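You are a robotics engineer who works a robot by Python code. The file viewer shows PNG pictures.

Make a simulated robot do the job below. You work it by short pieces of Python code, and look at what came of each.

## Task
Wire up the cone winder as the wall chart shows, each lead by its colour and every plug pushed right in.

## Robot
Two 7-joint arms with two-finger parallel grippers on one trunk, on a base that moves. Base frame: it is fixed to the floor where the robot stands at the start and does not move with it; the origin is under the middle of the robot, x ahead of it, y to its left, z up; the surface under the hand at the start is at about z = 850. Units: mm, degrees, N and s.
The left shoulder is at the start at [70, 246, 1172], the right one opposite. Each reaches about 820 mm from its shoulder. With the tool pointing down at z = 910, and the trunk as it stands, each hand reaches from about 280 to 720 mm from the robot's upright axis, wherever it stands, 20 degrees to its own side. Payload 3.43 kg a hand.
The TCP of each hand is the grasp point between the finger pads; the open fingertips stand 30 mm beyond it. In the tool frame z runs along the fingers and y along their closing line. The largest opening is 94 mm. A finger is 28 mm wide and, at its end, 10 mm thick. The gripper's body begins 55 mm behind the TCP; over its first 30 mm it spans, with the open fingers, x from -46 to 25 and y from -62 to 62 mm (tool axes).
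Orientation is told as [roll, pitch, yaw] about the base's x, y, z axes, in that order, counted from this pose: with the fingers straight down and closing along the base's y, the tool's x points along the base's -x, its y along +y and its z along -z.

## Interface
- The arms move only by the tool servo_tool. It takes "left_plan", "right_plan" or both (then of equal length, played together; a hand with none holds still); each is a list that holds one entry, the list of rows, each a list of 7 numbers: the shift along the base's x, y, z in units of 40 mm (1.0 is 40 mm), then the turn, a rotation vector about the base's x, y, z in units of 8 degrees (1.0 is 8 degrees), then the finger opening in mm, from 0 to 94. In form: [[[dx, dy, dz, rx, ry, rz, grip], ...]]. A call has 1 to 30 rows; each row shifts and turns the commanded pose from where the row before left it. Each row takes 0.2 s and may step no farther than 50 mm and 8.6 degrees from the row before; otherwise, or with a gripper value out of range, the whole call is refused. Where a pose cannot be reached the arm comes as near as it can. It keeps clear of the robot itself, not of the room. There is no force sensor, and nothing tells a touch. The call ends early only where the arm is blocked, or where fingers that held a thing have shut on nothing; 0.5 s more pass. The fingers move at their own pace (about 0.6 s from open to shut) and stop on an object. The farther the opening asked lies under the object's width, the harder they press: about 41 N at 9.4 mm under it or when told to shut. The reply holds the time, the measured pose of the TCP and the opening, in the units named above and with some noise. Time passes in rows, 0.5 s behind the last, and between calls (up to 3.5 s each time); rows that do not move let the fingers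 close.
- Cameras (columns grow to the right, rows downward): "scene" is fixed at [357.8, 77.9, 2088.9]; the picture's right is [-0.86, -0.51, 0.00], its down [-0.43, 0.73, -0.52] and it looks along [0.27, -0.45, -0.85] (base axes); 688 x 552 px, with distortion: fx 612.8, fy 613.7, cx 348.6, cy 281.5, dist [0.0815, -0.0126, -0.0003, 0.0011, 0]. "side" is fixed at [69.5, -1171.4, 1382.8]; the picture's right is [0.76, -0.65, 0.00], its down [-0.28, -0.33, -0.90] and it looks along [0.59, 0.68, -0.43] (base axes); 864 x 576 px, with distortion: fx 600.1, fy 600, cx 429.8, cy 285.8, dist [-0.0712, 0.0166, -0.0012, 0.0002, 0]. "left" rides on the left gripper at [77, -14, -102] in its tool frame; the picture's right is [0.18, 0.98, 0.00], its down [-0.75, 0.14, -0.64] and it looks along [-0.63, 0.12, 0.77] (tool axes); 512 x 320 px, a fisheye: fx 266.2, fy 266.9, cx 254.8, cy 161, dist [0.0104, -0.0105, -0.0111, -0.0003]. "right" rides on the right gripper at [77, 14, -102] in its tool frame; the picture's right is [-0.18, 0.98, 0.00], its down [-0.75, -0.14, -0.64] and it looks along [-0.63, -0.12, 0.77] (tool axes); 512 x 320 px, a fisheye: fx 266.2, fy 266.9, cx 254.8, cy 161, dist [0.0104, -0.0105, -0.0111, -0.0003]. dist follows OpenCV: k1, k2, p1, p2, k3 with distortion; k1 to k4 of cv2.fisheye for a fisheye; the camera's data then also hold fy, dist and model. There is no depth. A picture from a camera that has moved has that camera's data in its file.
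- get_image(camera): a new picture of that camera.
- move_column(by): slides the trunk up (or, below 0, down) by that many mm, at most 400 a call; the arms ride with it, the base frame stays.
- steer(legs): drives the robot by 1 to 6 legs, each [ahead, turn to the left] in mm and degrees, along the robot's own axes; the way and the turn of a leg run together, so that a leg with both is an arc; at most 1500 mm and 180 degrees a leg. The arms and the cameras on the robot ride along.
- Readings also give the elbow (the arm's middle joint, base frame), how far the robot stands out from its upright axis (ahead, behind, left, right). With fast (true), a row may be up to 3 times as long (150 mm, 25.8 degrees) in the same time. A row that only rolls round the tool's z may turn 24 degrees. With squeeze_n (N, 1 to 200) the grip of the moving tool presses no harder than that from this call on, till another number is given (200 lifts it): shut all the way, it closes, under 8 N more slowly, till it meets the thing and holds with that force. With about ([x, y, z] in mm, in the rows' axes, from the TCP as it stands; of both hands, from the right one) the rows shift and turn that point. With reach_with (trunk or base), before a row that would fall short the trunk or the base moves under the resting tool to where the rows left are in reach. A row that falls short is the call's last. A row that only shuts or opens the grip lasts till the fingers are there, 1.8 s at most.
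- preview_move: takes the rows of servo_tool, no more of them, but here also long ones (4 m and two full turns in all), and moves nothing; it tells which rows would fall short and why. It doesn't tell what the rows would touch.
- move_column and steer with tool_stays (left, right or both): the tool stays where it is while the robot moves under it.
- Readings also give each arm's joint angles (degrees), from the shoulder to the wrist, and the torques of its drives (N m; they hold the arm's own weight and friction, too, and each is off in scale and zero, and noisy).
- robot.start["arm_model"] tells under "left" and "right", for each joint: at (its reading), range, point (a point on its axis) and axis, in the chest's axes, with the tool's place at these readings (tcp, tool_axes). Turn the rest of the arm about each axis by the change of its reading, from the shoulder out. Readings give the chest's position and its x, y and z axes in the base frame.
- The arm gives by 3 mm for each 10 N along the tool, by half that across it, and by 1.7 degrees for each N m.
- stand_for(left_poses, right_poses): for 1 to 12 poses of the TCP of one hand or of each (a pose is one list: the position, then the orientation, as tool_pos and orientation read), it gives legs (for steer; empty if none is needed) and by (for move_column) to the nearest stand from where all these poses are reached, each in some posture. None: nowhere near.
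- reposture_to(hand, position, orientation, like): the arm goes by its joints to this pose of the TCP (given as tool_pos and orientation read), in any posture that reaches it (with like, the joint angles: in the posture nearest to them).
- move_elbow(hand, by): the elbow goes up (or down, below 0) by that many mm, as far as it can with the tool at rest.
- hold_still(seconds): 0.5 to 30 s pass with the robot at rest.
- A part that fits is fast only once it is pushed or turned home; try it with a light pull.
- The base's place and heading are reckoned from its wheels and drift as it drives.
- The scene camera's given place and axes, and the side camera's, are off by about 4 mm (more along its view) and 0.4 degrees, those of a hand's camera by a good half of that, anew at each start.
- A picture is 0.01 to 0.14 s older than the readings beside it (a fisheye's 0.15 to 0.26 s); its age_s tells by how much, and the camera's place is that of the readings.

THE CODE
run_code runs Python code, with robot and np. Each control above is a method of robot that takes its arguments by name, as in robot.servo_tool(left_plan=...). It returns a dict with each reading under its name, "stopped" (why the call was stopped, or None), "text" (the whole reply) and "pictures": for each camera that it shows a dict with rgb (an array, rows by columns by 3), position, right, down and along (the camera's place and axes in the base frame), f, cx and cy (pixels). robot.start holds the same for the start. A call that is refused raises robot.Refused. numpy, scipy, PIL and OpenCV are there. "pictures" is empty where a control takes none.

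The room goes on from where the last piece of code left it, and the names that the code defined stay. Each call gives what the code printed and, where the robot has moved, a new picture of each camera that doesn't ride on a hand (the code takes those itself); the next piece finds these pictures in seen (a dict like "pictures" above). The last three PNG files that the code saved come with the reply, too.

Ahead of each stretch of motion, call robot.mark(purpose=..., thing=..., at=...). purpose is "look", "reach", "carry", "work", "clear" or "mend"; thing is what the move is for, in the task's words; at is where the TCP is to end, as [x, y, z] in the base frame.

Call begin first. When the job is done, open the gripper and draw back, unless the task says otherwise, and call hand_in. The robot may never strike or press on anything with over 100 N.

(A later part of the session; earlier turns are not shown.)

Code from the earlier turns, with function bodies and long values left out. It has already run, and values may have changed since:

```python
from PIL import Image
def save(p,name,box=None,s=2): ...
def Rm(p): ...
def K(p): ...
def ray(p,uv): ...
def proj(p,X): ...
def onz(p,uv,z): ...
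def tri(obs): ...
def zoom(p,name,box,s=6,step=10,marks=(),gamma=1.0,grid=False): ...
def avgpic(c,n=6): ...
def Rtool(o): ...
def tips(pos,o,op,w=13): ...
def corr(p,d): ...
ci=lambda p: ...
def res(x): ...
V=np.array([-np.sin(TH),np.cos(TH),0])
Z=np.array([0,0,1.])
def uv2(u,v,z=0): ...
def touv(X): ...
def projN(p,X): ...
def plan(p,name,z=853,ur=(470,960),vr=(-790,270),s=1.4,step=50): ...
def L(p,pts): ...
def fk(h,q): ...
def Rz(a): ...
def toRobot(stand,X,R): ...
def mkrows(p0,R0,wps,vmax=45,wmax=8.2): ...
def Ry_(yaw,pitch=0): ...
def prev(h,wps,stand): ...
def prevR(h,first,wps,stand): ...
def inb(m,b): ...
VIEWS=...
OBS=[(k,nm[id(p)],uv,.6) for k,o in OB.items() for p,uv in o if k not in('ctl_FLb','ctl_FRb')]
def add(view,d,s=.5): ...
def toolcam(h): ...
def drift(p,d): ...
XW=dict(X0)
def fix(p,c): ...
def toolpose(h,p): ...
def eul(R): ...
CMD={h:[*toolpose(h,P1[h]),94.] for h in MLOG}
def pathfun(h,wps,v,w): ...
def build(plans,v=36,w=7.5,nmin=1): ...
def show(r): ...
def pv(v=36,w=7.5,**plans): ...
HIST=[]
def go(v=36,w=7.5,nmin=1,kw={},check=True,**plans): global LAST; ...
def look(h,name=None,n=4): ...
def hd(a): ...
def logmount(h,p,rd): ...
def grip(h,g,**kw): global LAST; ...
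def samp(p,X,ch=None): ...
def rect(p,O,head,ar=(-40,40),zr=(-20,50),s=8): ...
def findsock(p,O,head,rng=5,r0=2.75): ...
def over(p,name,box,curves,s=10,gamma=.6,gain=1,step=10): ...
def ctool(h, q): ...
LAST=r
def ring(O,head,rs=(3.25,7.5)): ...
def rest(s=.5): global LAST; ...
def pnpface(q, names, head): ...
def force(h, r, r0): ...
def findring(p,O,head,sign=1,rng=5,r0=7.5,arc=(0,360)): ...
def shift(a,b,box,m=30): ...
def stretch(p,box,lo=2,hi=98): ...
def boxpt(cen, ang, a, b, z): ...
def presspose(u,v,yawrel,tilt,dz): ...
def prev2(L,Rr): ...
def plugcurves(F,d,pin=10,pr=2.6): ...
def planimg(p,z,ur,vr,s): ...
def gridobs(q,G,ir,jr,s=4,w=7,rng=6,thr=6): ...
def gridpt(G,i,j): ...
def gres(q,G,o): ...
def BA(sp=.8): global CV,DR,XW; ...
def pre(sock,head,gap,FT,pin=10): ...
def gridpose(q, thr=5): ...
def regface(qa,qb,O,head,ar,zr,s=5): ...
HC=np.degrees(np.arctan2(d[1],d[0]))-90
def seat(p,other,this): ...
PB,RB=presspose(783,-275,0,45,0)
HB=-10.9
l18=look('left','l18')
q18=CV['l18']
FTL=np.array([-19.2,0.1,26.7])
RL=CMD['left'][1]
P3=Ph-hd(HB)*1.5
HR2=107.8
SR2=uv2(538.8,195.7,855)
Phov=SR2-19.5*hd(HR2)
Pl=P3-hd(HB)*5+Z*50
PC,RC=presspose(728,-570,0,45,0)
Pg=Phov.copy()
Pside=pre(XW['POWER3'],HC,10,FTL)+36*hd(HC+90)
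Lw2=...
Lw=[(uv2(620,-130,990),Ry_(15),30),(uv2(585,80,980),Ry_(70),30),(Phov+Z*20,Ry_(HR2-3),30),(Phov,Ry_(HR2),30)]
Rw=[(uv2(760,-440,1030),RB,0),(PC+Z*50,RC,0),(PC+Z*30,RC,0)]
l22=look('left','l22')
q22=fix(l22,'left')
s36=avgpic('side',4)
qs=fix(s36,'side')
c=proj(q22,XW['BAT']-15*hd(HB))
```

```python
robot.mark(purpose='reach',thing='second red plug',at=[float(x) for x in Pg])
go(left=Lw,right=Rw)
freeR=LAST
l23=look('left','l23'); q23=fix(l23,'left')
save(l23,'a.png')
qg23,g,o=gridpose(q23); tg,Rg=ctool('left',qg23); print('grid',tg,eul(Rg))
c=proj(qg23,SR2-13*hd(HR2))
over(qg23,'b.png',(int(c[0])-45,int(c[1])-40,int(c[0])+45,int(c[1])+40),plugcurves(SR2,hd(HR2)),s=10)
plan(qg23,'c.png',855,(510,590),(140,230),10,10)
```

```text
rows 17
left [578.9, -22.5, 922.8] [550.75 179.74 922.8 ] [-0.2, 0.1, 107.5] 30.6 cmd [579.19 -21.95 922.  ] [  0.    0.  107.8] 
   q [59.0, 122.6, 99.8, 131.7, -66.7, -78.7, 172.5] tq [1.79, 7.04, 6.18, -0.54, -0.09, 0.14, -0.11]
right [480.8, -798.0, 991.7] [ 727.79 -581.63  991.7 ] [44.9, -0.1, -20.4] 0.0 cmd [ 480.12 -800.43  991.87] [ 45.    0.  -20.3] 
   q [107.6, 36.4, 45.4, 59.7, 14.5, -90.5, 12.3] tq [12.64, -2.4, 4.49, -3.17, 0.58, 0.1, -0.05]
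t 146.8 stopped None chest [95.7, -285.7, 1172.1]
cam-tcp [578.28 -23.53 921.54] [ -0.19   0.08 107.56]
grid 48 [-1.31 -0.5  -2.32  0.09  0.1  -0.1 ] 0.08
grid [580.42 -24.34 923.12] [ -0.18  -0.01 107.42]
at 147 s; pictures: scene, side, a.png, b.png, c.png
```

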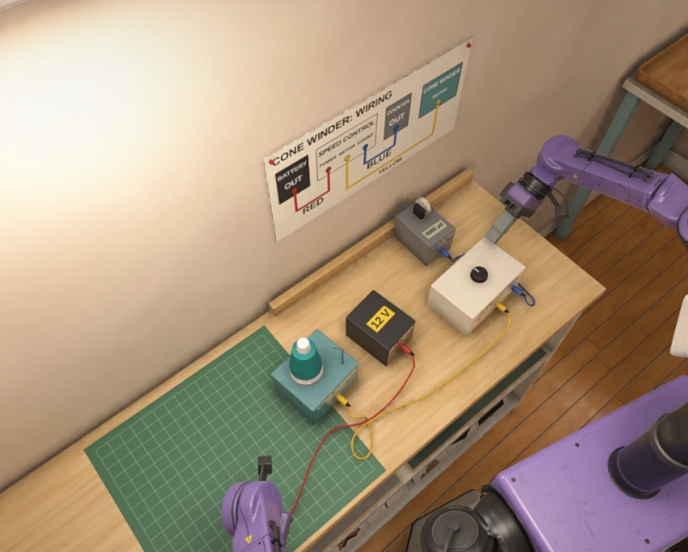

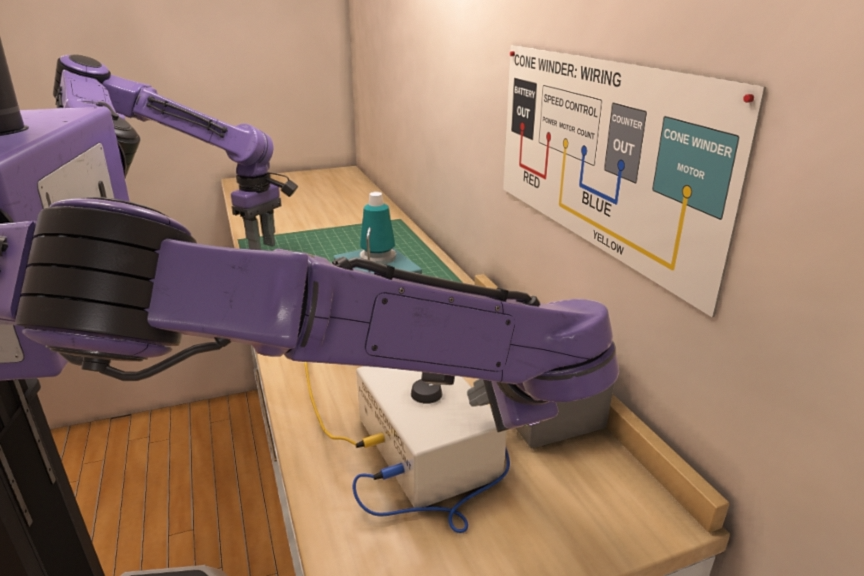

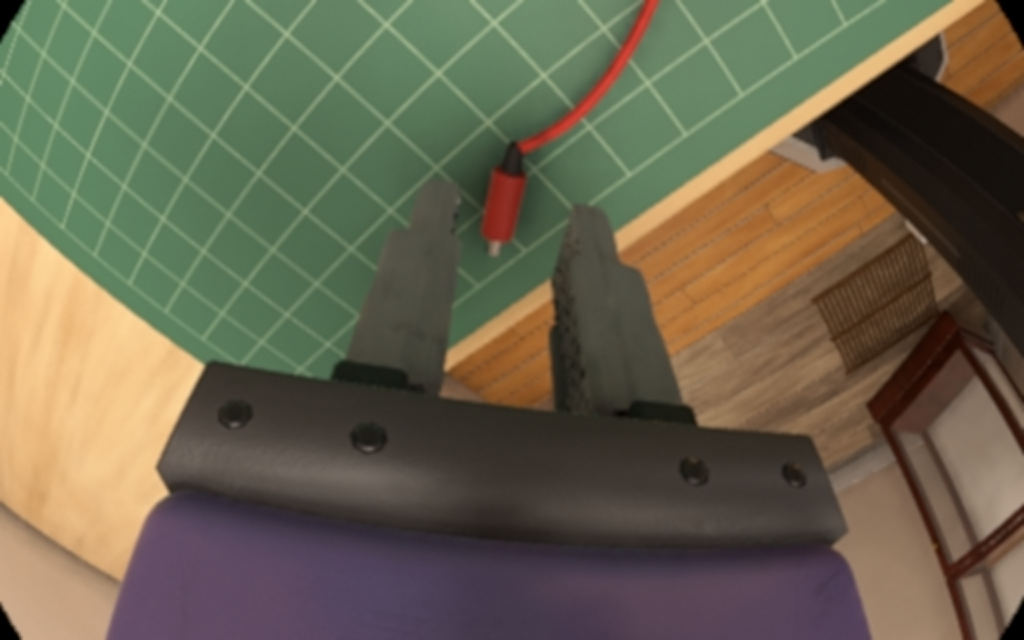

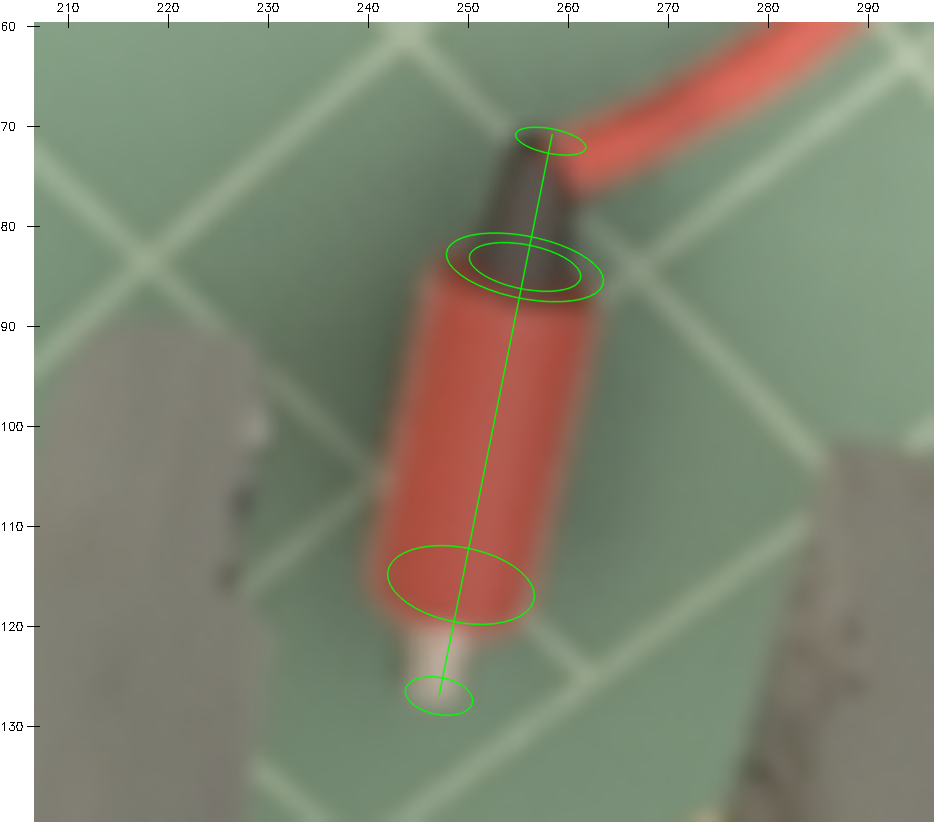

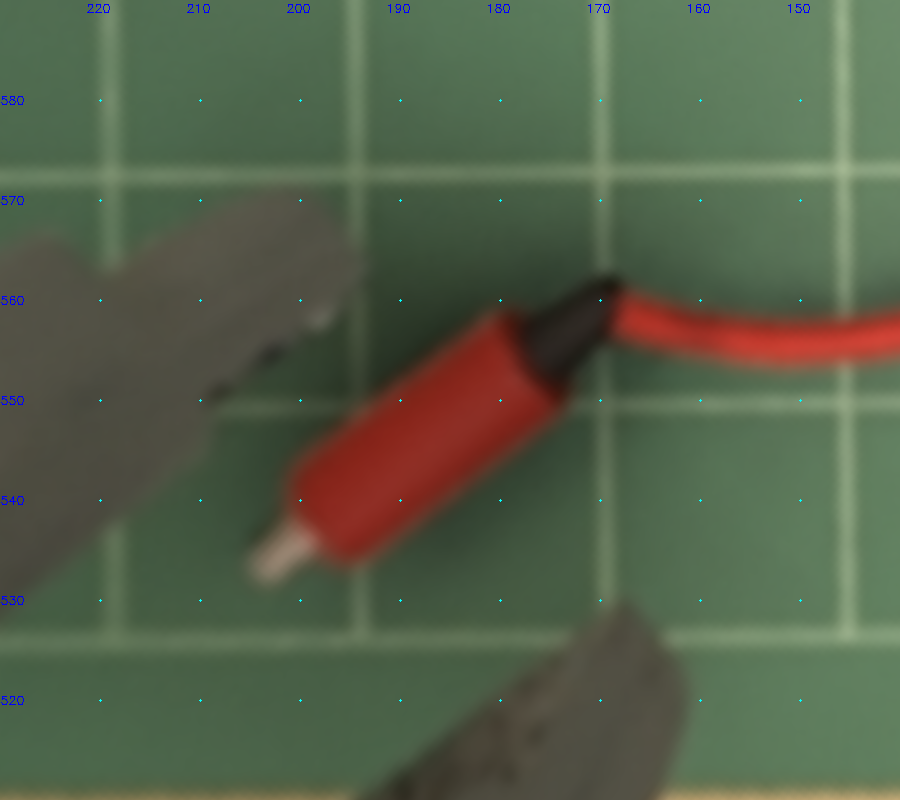

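```python
HR2=107.5
SR2b=SR2+1.0*hd(HR2)+0.5*hd(HR2-90)
d=SR2b-19.5*hd(HR2)-tg; print(d)
Pg=Phov+d; Pg[2]=880.5
robot.mark(purpose='reach',thing='second red plug',at=[float(x) for x in Pg])
go(v=16,left=[(Pg,Ry_(HR2),24)])
l24=look('left','l24'); q24=fix(l24,'left')
qg24,g,o=gridpose(q24); tg,Rg=ctool('left',qg24); print('grid',tg,eul(Rg),Rg.T@(SR2b-tg))
save(l24,'a.png')
c=proj(qg24,SR2b-13*hd(HR2))
over(qg24,'b.png',(int(c[0])-45,int(c[1])-45,int(c[0])+45,int(c[1])+45),plugcurves(SR2b,hd(HR2)),s=10)
```

```text
[ -1.15   3.46 -68.12]
rows 3
left [579.2, -19.3, 880.0] [549.92 182.84 880.  ] [-0.2, 0.1, 107.5] 25.8 cmd [578.04 -18.49 880.5 ] [  0.    0.  107.5] 
   q [58.0, 119.1, 93.4, 129.4, -74.3, -71.8, 171.6] tq [2.28, 6.3, 5.6, -0.27, -0.06, 0.13, -0.08]
right [481.0, -798.0, 991.6] [ 727.98 -581.56  991.6 ] [44.9, -0.1, -20.4] 0.0 cmd [ 480.12 -800.43  991.87] [ 45.    0.  -20.3] 
   q [107.7, 36.4, 45.4, 59.7, 14.5, -90.4, 12.3] tq [12.6, -1.95, 4.62, -3.37, 0.63, 0.0, -0.03]
t 147.9 stopped None chest [95.8, -286.0, 1172.1]
cam-tcp [578.48 -20.23 881.78] [ -0.27   0.12 107.52]
grid 39 [-1.14  0.24 -1.6   0.05 -0.03 -0.03] 0.08
grid [579.77 -20.39 883.23] [ -0.21   0.08 107.51] [-19.22   0.72  28.2 ]
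at 148 s; pictures: scene, side, a.png, b.png
```

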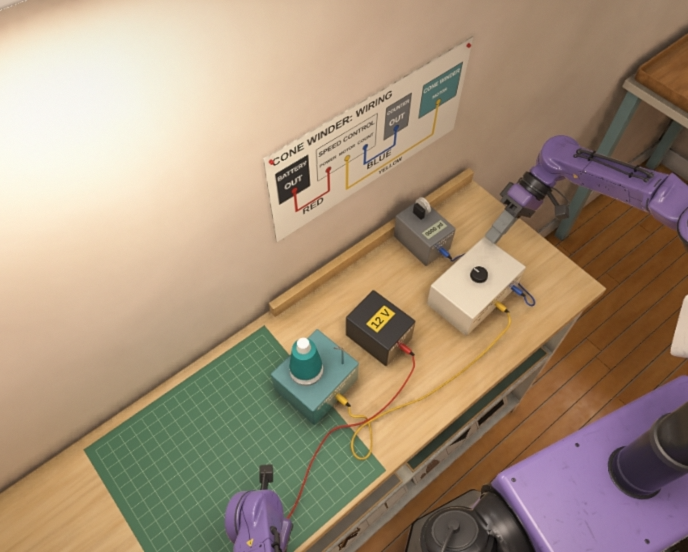

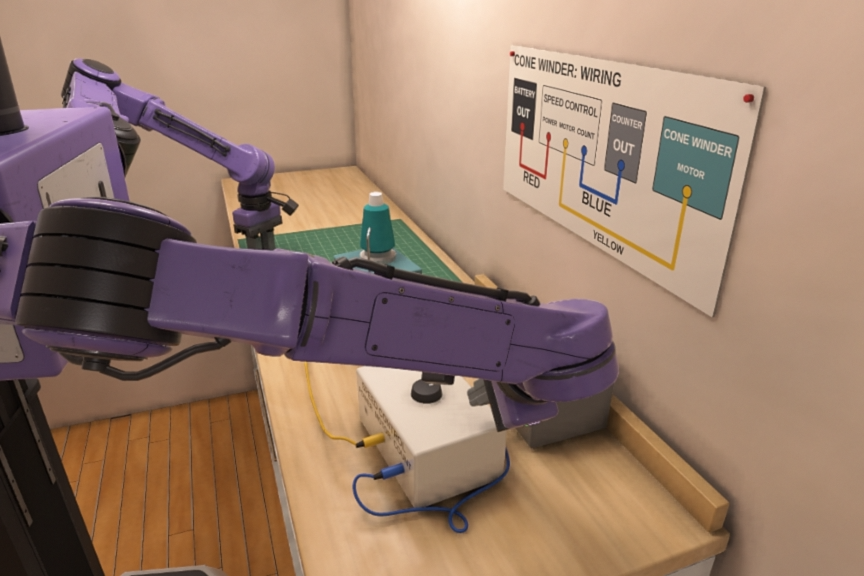

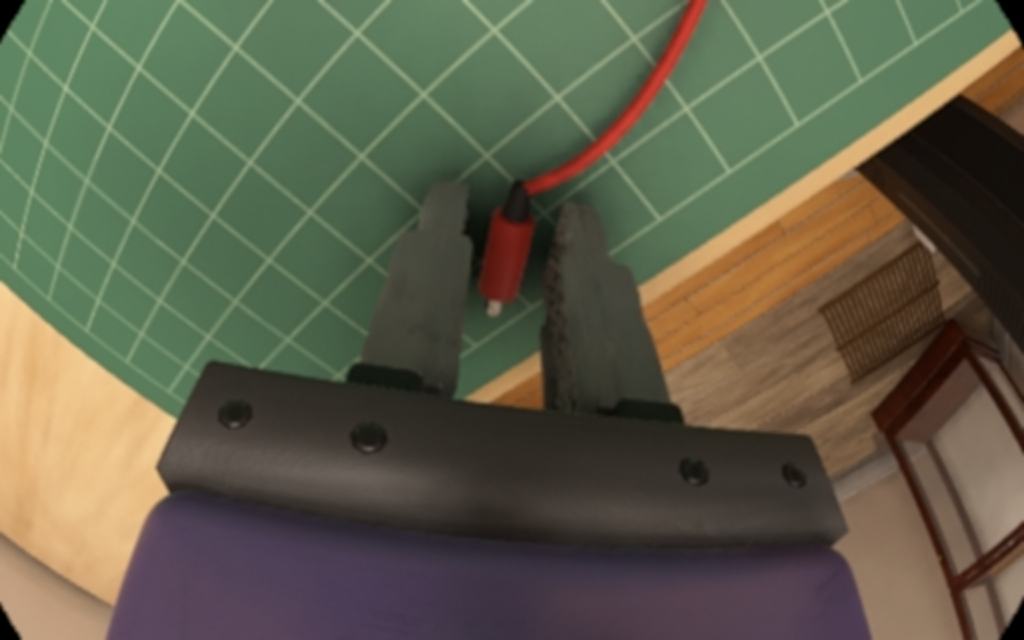

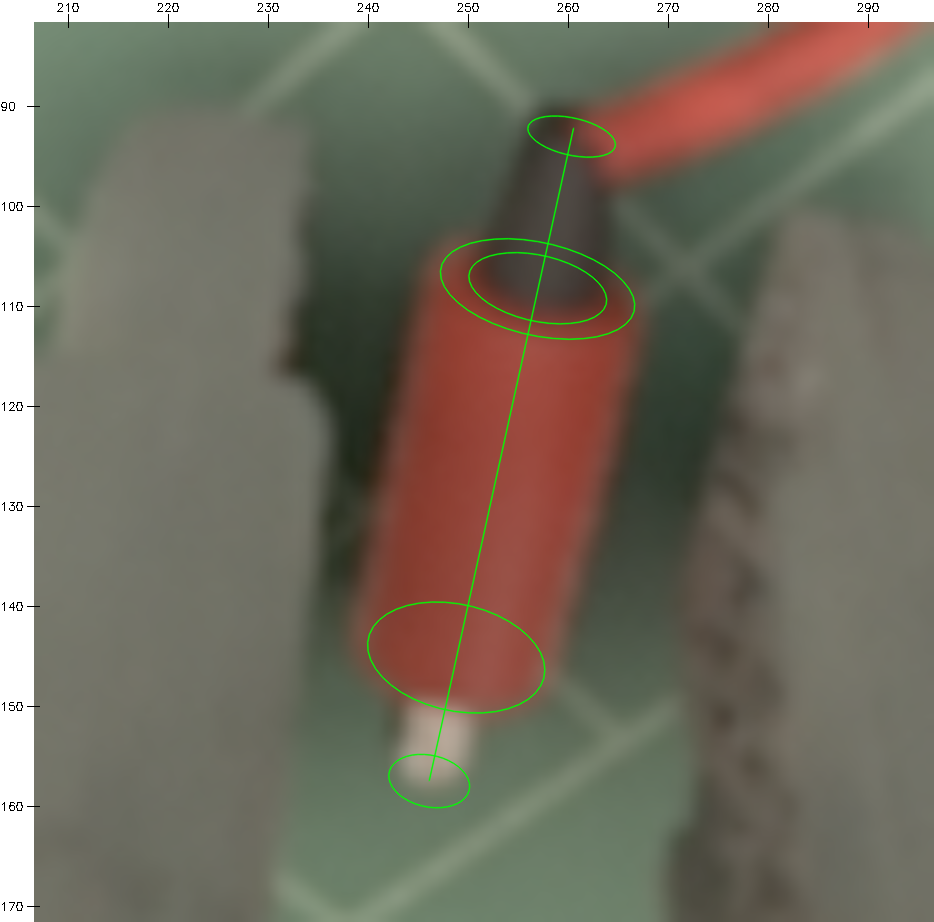

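```python
r=robot.servo_tool(left_plan=[[[0,0,-1/40,0,0,0,20],[0,0,0,0,0,0,0]]]); LAST=r; HIST.append(r); show(r)
Pg=Pg-Z; CMD['left']=[Pg.copy(),Ry_(HR2),0]
l25=look('left','l25'); q25=fix(l25,'left')
qg25,g,o=gridpose(q25); tg,Rg=ctool('left',qg25); print('grid',tg,eul(Rg),Rg.T@(SR2b-tg))
print('tail shift vs first red plug',shift(l18,l25,(246,90,266,122),6))
zoom(l25,'a.png',(215,80,295,170),10,gamma=.6)
zoom(l18,'b.png',(215,80,295,170),10,gamma=.6)
over(qg25,'c.png',(215,80,295,170),plugcurves(tg+Rg@FTL,Rg@[-1,0,0]),s=10)
```

```text
left [578.0, -19.2, 879.7] [548.76 182.52 879.7 ] [-0.2, 0.1, 107.5] 10.6 cmd [578.04 -18.49 880.5 ] [  0.    0.  107.5] 
   q [58.0, 119.0, 93.3, 129.3, -74.5, -71.7, 171.6] tq [2.09, 6.53, 5.28, 0.08, 0.06, 0.01, -0.05]
right [480.9, -798.1, 991.5] [ 727.92 -581.69  991.5 ] [44.9, -0.1, -20.4] 0.0 cmd [ 480.12 -800.43  991.87] [ 45.    0.  -20.3] 
   q [107.7, 36.4, 45.4, 59.7, 14.5, -90.4, 12.3] tq [12.69, -2.1, 4.64, -3.23, 0.63, 0.04, -0.03]
t 148.5 stopped None chest [95.7, -286.1, 1172.1]
cam-tcp [578.74 -18.63 880.29] [ -0.26   0.11 107.53]
grid 39 [ 0.52 -1.35 -1.44  0.    0.01  0.03] 0.08
grid [579.23 -20.58 880.53] [ -0.29   0.1  107.55] [-19.25   0.17  25.5 ]
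tail shift vs first red plug (array([-0.18, -5.76]), 0.776)
at 149 s; pictures: scene, side, a.png, b.png, c.png
```

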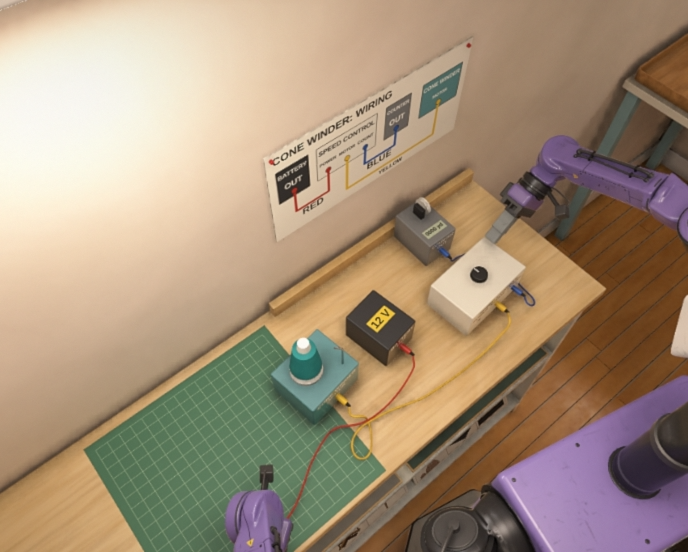

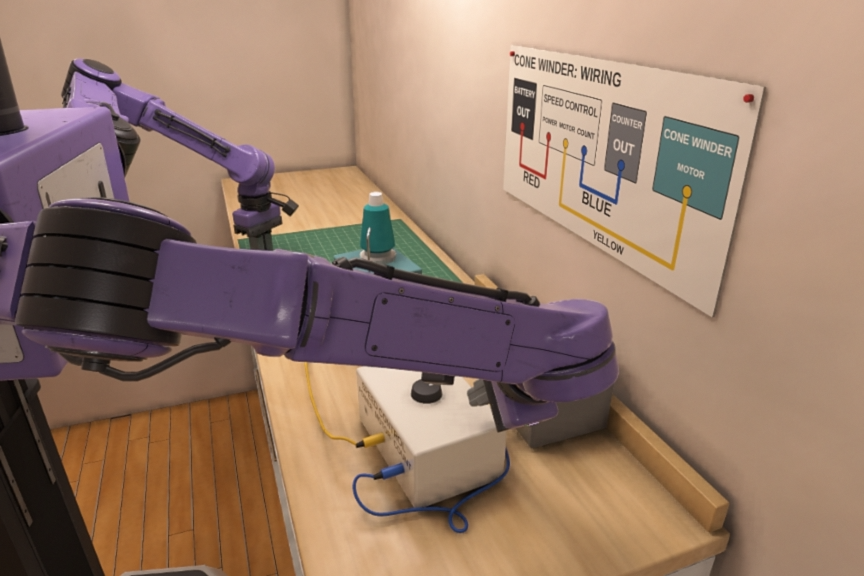

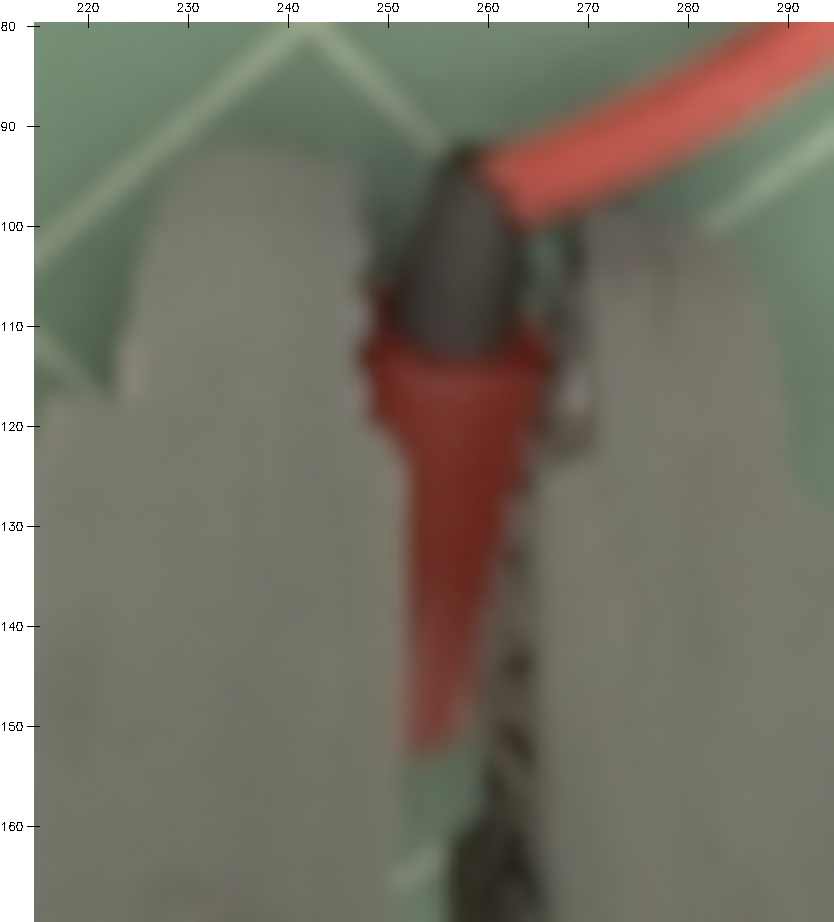

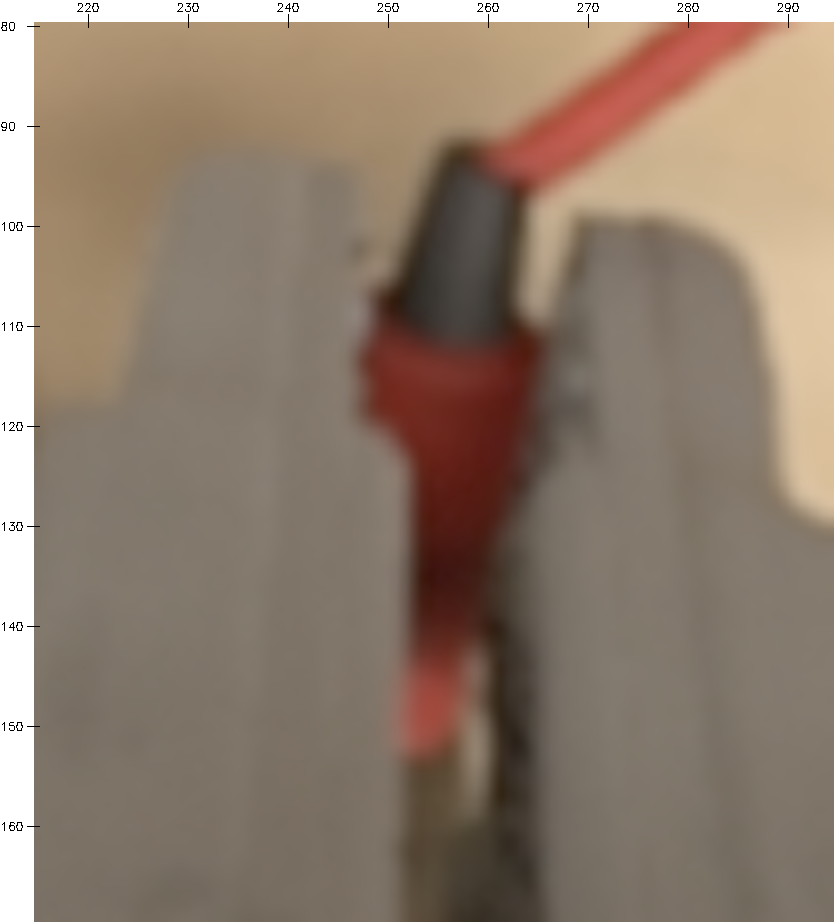

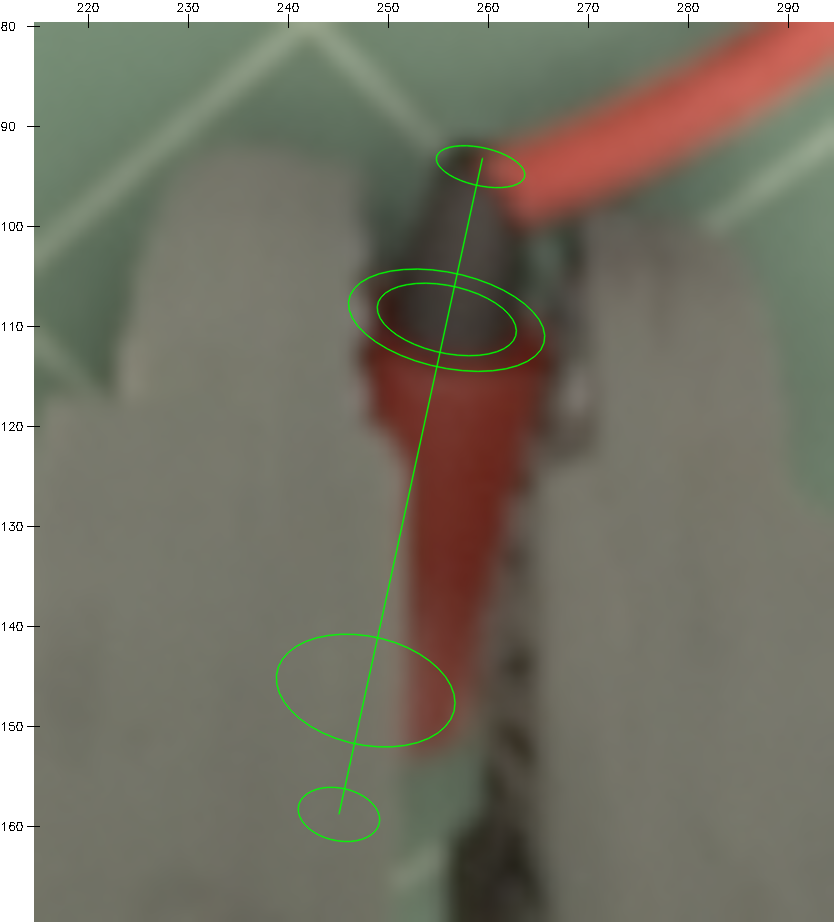

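```python
print([k for k in VIEWS if k.startswith('l')])
for k in ['l15','l16','l17','l24','l25']:
    try:
        p=VIEWS[k][1] if k in VIEWS else globals()[k]
        qq,g,o=gridpose(fix(p,'left')); tt,RR=ctool('left',qq); print(k,touv(tt),eul(RR))
    except Exception as e: print(k,e)
l25b=avgpic('left',4); qq,g,o=gridpose(fix(l25b,'left')); print(touv(ctool('left',qq)[0]))
c37=avgpic('scene',4); qc=fix(c37,'scene')
plan(qc,'a.png',853,(470,800),(-650,250),1.3,50)
Pside=pre(XW['POWER3'],HC,10,FTL)+36*hd(HC+90)-Z*1
Lc=[(Pg+Z*35+touv(np.zeros(3))-V*4,Ry_(HR2-3),0),(uv2(590,80,975),Ry_(68),0),(uv2(608,-120,995),Ry_(18),0),(uv2(585,-320,975),Ry_(-10),0),(Pside+Z*20-hd(HC)*3+V*8,Ry_(HC),0),(Pside,Ry_(HC),0)]
print(pv(left=Lc))
```

```text
['l0', 'l1', 'l2', 'l3', 'l5', 'l6', 'l10', 'l11', 'l12', 'l13', 'l16', 'l17', 'l18', 'l19', 'l20', 'l21', 'l22', 'l23', 'l24', 'l25']
l15 operands could not be broadcast together with shapes (0,2) (0,) 
grid 49 [-0.66 -0.26  0.19 -0.11  0.01  0.09] 0.06
l16 [663.95  21.34 922.48] [  0.03   0.08 177.67]
grid 35 [ 0.15 -0.64 -0.29 -0.03  0.15  0.07] 0.09
l17 [660.72  22.01 881.89] [  0.25   0.22 179.75]
grid 39 [-1.14  0.24 -1.6   0.05 -0.03 -0.03] 0.08
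l24 [550.83 182.02 883.23] [ -0.21   0.08 107.51]
grid 39 [ 0.52 -1.35 -1.44  0.    0.01  0.03] 0.08
l25 [550.4  181.65 880.53] [ -0.29   0.1  107.55]
grid 39 [ 0.52 -1.35 -1.45  0.    0.01  0.03] 0.08
[550.4  181.65 880.53]
every row is in reach
at 149 s; pictures: scene, side, a.png
```

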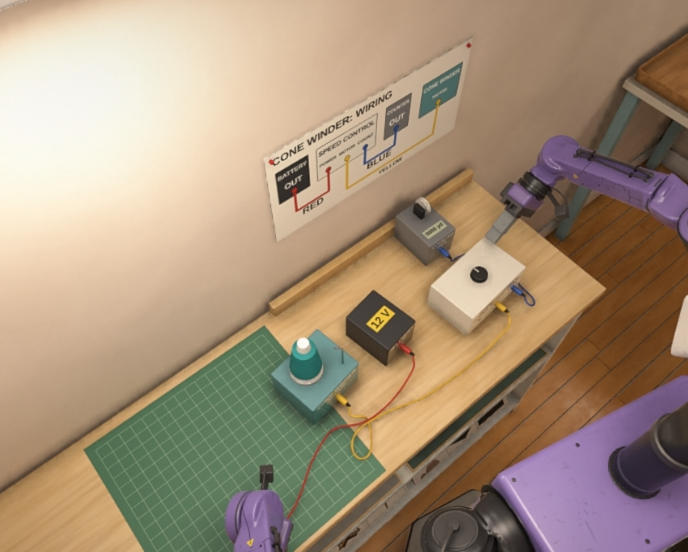

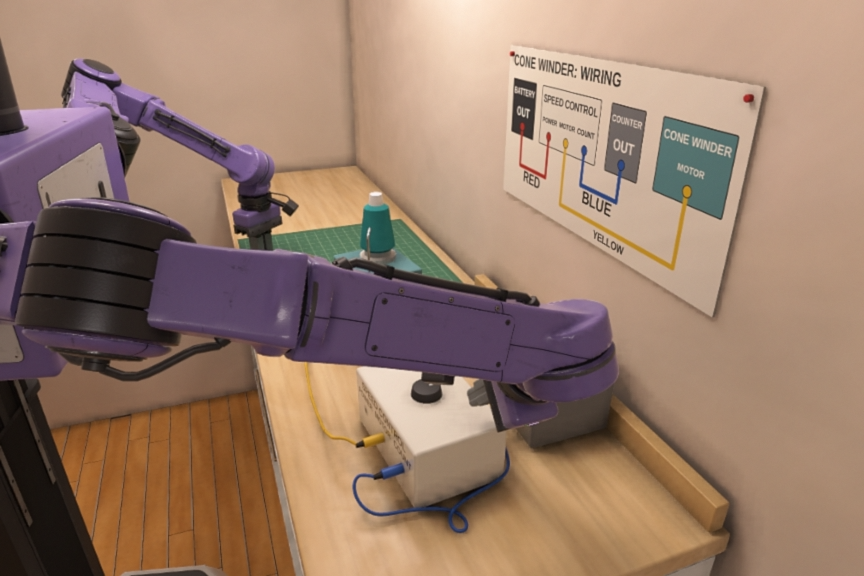

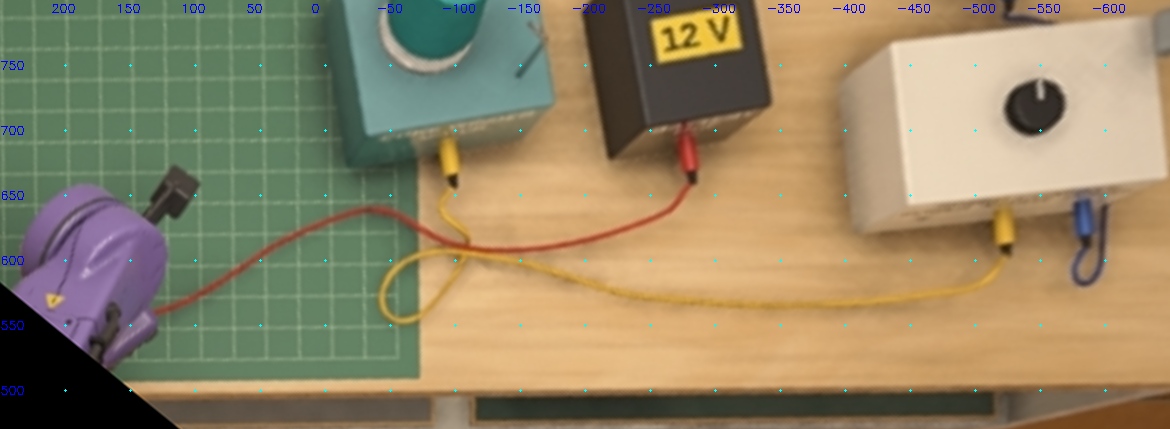

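```python
FTL=np.array([-19.0,0.1,26.0])
Pside=pre(XW['POWER3'],HC,10,FTL)+36*hd(HC+90)-Z*0.7
Lc=[(Pg+Z*35-V*4,Ry_(HR2-3),0),(uv2(590,80,975),Ry_(68),0),(uv2(608,-120,995),Ry_(18),0),(uv2(585,-320,975),Ry_(-10),0),(Pside+Z*20-hd(HC)*3+V*8,Ry_(HC),0),(Pside,Ry_(HC),0)]
freeR=LAST
s37=avgpic('side',4)
robot.mark(purpose='carry',thing='red plug to the speed control POWER socket',at=[float(x) for x in pre(XW['POWER3'],HC,5,FTL)])
go(v=32,left=Lc,right=[(PC-Z*3.5,RC,0)])
print('right',force('right',LAST,freeR))
```

```text
rows 23
left [401.8, -586.7, 915.3] [ 580.39 -410.86  915.3 ] [-0.2, -0.1, -14.0] 10.6 cmd [ 401.68 -585.28  914.29] [  0.     0.   -14.18] 
   q [68.1, 3.5, 100.8, 88.4, -70.9, -121.0, 141.0] tq [15.22, -3.04, 7.32, 2.04, -0.02, 0.09, -0.11]
right [481.8, -799.7, 964.4] [ 729.32 -582.88  964.4 ] [45.4, -0.3, -20.5] 0.0 cmd [ 480.12 -800.43  958.37] [ 45.    0.  -20.3] 
   q [104.0, 35.6, 45.5, 57.7, 14.7, -88.8, 9.0] tq [7.29, -2.26, 1.08, -1.38, -0.7, -0.48, -0.05]
t 154.5 stopped None chest [94.6, -284.3, 1172.1]
right [-1.65  0.84 -9.59]
at 155 s; pictures: scene, side
```

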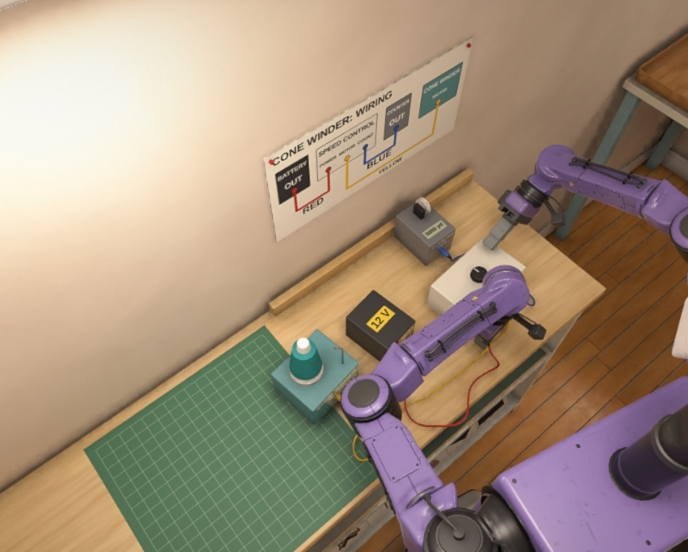

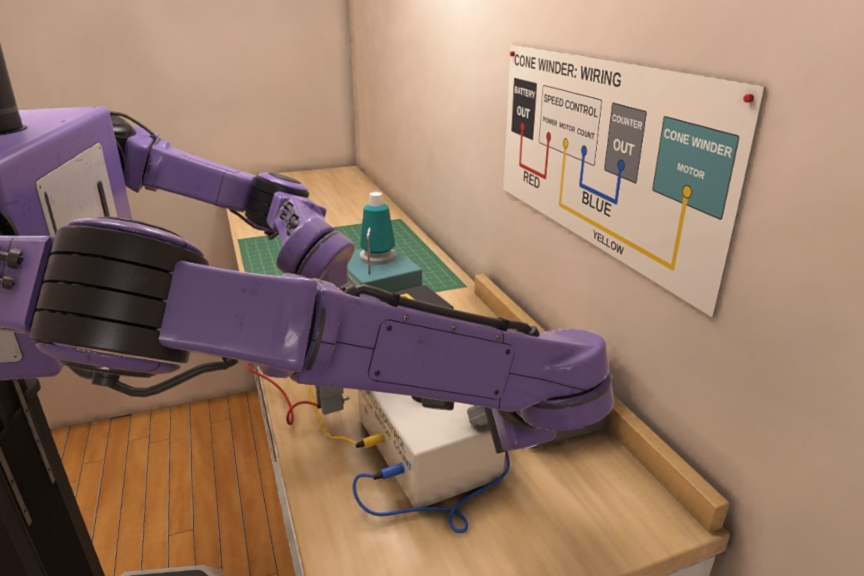

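```python
l26=look('left','l26'); q26=fix(l26,'left'); print(l26.get('age_s'))
save(l26,'a.png')
s38=avgpic('side',4); c38=avgpic('scene',4)
print('control shift px',shift(s37,s38,(395,440,510,510),6),shift(c37,c38,(465,260,520,290),6))
uvr=findsock(q26,XW['POWER3'],HC); print(uvr,proj(q26,XW['POWER3']))
t,R=ctool('left',q26); print(t,eul(R),R.T@(XW['POWER3']-t)-FTL)
over(q26,'b.png',(150,80,310,210),ring(XW['POWER3'],HC)+plugcurves(t+R@FTL,R@[-1,0,0]),s=7)
qs=fix(s38,'side'); c=proj(qs,XW['POWER3'])
over(qs,'c.png',(int(c[0])-55,int(c[1])-40,int(c[0])+35,int(c[1])+40),ring(XW['POWER3'],HC)+plugcurves(t+R@FTL,R@[-1,0,0]),s=11)
```

```text
cam-tcp [ 401.8  -587.48  916.33] [ -0.28  -0.07 -14.04]
0.189
control shift px (array([-0.33,  0.31]), 0.968) (array([0.28, 0.13]), 0.705)
sock offset [1.5  1.62] 42.8 [188.83 162.19]
(np.float64(188.82577145227734), np.float64(162.19305394388067)) [191.55 160.91]
[ 401.8  -587.48  916.33] [ -0.28  -0.07 -14.04] [-19.23 -33.85   1.55]
at 155 s; pictures: a.png, b.png, c.png
```

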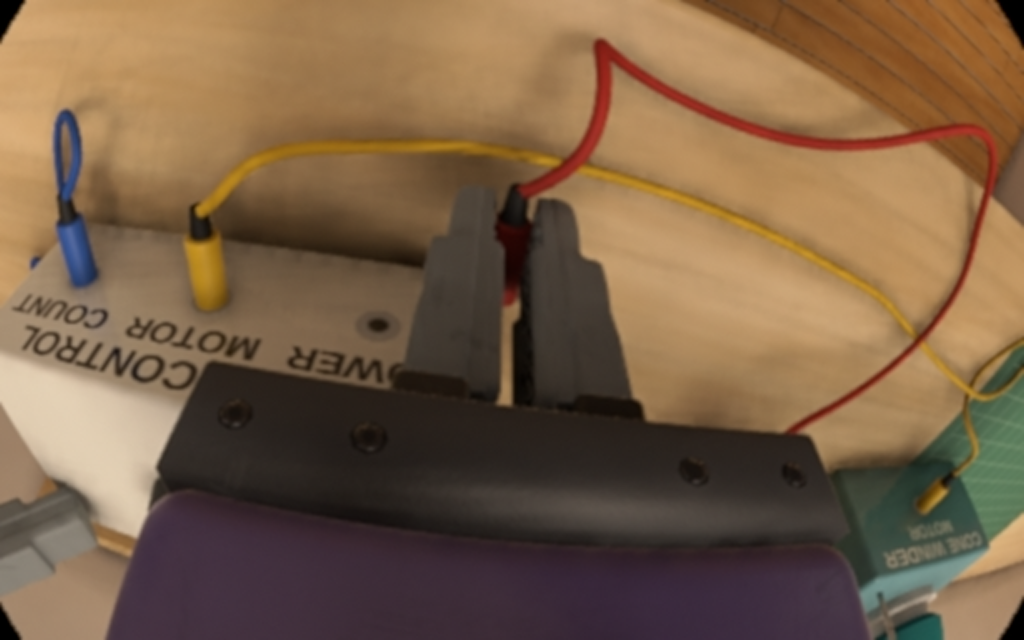

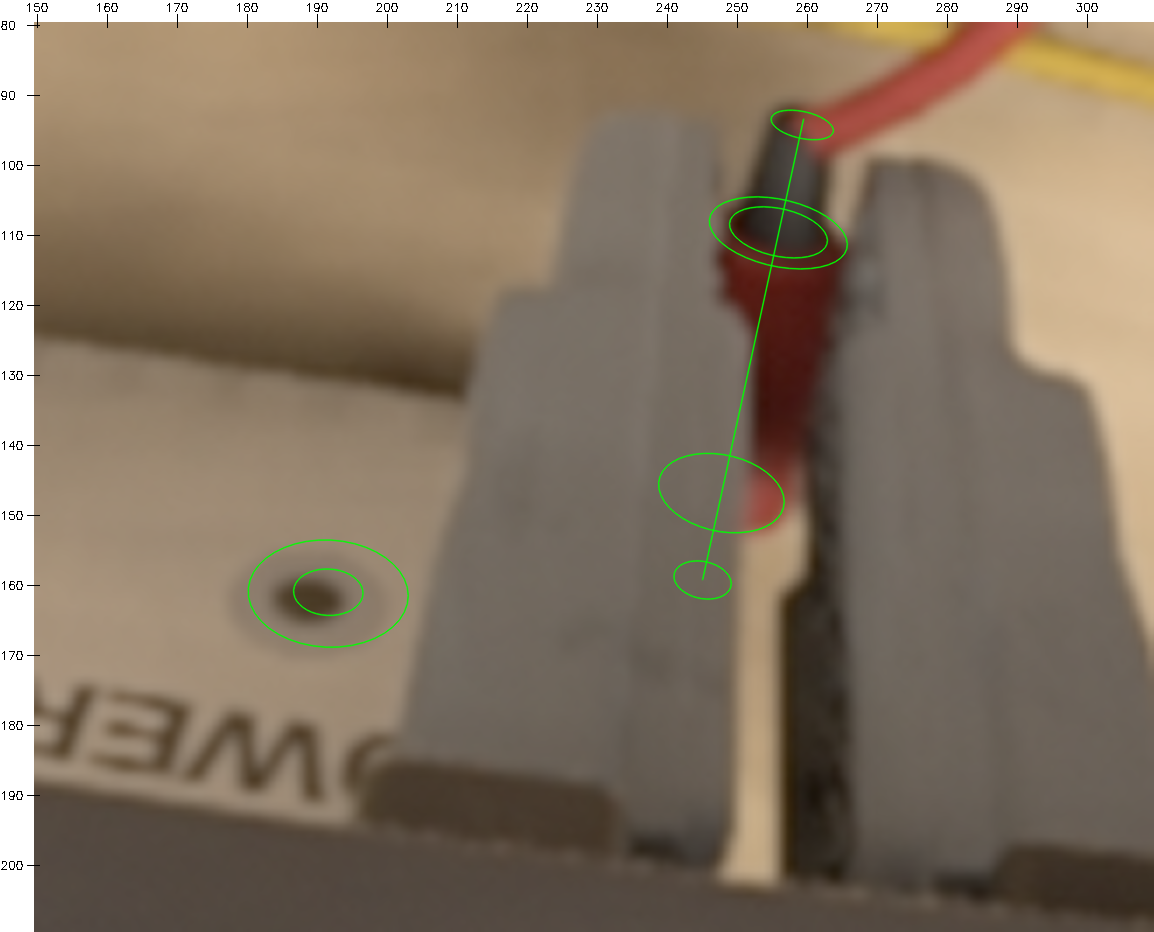

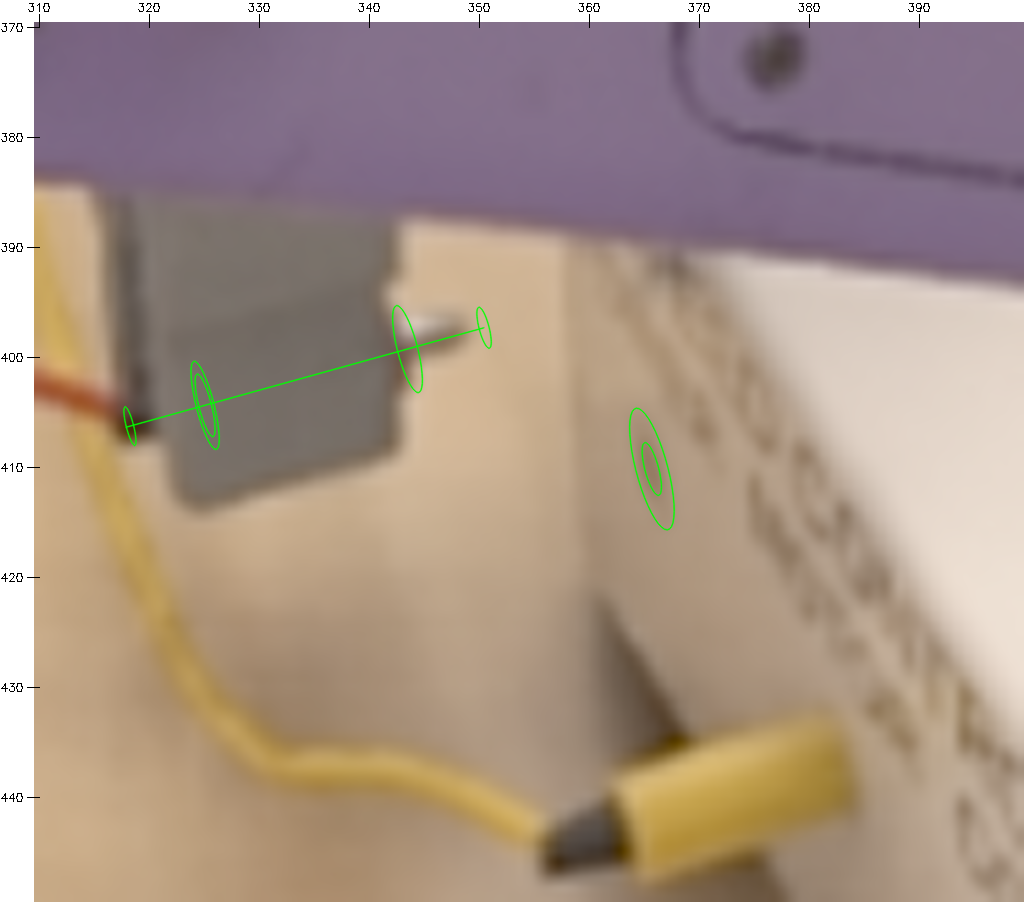

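```python
print(LAST['left_elbow'],touv(np.array(LAST['left_elbow'])))
for z in (888.4,888.9,889.4,889.9,890.4):
    X=onz(q26,uvr,z); print(z,touv(X),R.T@(X-t)-FTL)
print(touv(XW['POWER3']))
# bottom edge of the face gives the distance to the face
for uv in [(151,124.3),(210,133.2),(60,114.2)]:
    print(uv,[round(float((onz(q26,uv,z)-XW['POWER3'])@hd(HC)),2) for z in (849.5,850.5,851.5,852.5)])
for uv in [(151,126),(210,132.8)]:
    print('bat',uv,[round(float((onz(q18,uv,z)-XW['BAT'])@hd(HB)),2) for z in (849.5,850.5,851.5,852.5)])
print([(o[0],o[1]) for o in OBS if o[0].endswith('3')])
A=rect(CV['l13'],XW['POWER3'],HC,(-35,155),(-45,50),5);B=rect(q26,XW['POWER3'],HC,(-35,155),(-45,50),5)
Image.fromarray(np.clip(np.vstack([A,B]),0,255).astype(np.uint8)).save('a.png')
zoom(qs,'c.png',(int(c[0])-55,int(c[1])-40,int(c[0])+35,int(c[1])+40),11)
```

```text
[510.1, -271.0, 1067.2] [ 572.44  -77.2  1067.2 ]
888.4 [ 624.57 -442.77  888.4 ] [-21.22 -35.73   2.15]
888.9 [ 624.11 -442.73  888.9 ] [-20.77 -35.65   1.65]
889.4 [ 623.65 -442.69  889.4 ] [-20.32 -35.56   1.15]
889.9 [ 623.2  -442.65  889.9 ] [-19.87 -35.48   0.65]
890.4 [ 622.74 -442.62  890.4 ] [-19.42 -35.4    0.15]
[ 622.39 -441.11  888.99]
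(151, 124.3) [3.74, 3.03, 2.32, 1.62]
(210, 133.2) [4.05, 3.35, 2.64, 1.93]
(60, 114.2) [5.38, 4.67, 3.95, 3.24]
bat (151, 126) [4.87, 4.16, 3.46, 2.75]
bat (210, 132.8) [3.45, 2.75, 2.05, 1.35]
[('lab3', 'r9'), ('lab3', 'sd0'), ('lab3', 'sc0'), ('POWER3', 'l12'), ('MOTOR3', 'l12'), ('POWER3', 'sd1'), ('MOTOR3', 'sd1'), ('POWER3', 'l13')]
at 155 s; pictures: a.png, c.png
```

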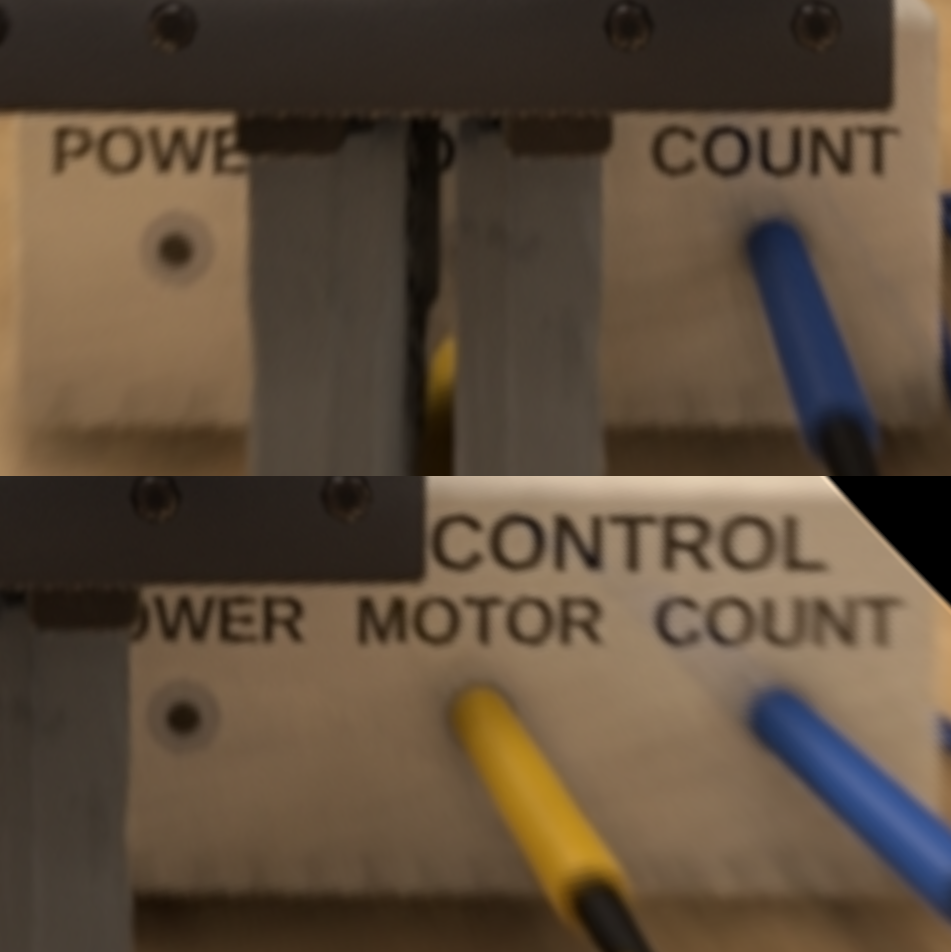

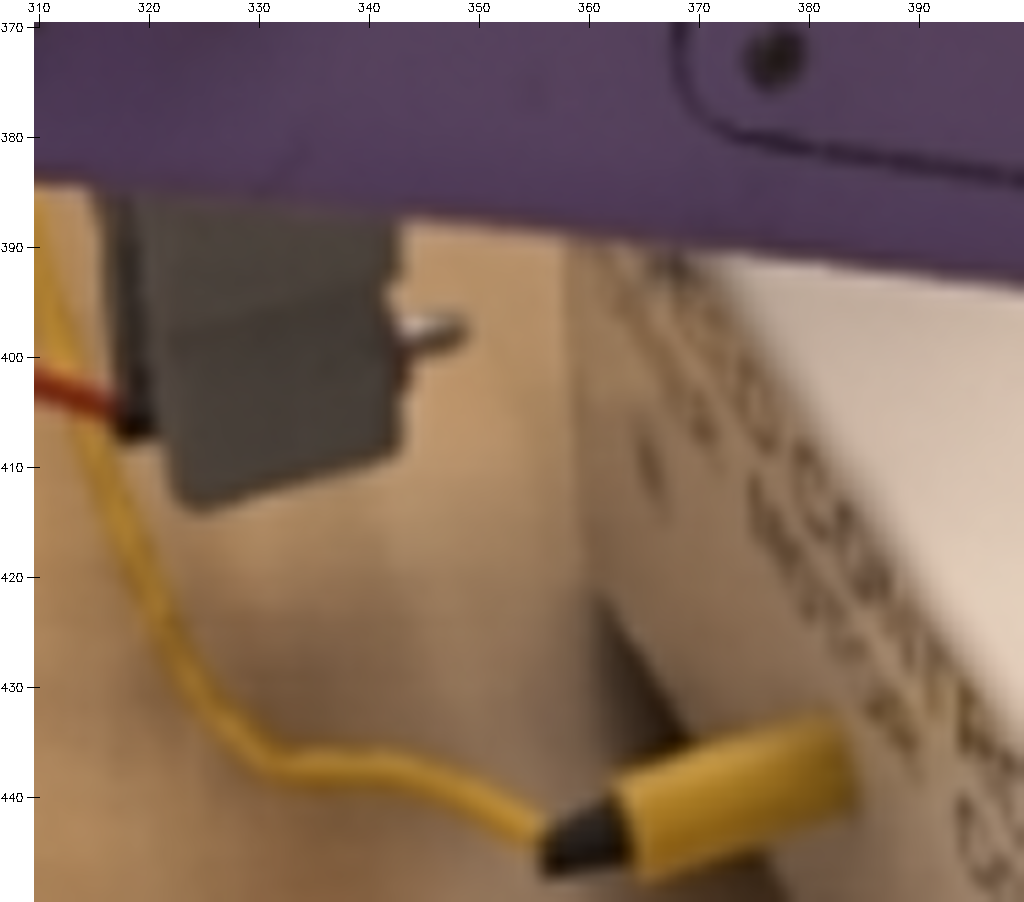

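```python
RL=Ry_(HC); XP=onz(q26,uvr,889.35)
Pal=CMD['left'][0]+RL@np.array([-5.3,-35.6,1.2])
robot.mark(purpose='carry',thing='red plug to the speed control POWER socket',at=[float(x) for x in Pal])
go(v=14,left=[(Pal,RL,0)]); freeL=LAST
```

```text
rows 3
left [399.5, -621.1, 913.8] [ 590.17 -443.92  913.8 ] [-0.2, -0.1, -14.0] 10.6 cmd [ 398.09 -621.1   913.09] [  0.     0.   -14.18] 
   q [68.4, -3.7, 101.7, 77.8, -73.2, -120.0, 136.9] tq [14.9, -3.1, 6.97, 2.37, -0.05, 0.12, -0.11]
right [481.8, -799.7, 964.5] [ 729.32 -582.88  964.5 ] [45.4, -0.3, -20.5] 0.0 cmd [ 480.12 -800.43  958.37] [ 45.    0.  -20.3] 
   q [104.0, 35.6, 45.5, 57.7, 14.7, -88.7, 9.0] tq [7.22, -2.31, 1.15, -1.59, -0.67, -0.53, -0.05]
t 155.7 stopped None chest [94.6, -284.4, 1172.2]
at 156 s; pictures: scene, side
```

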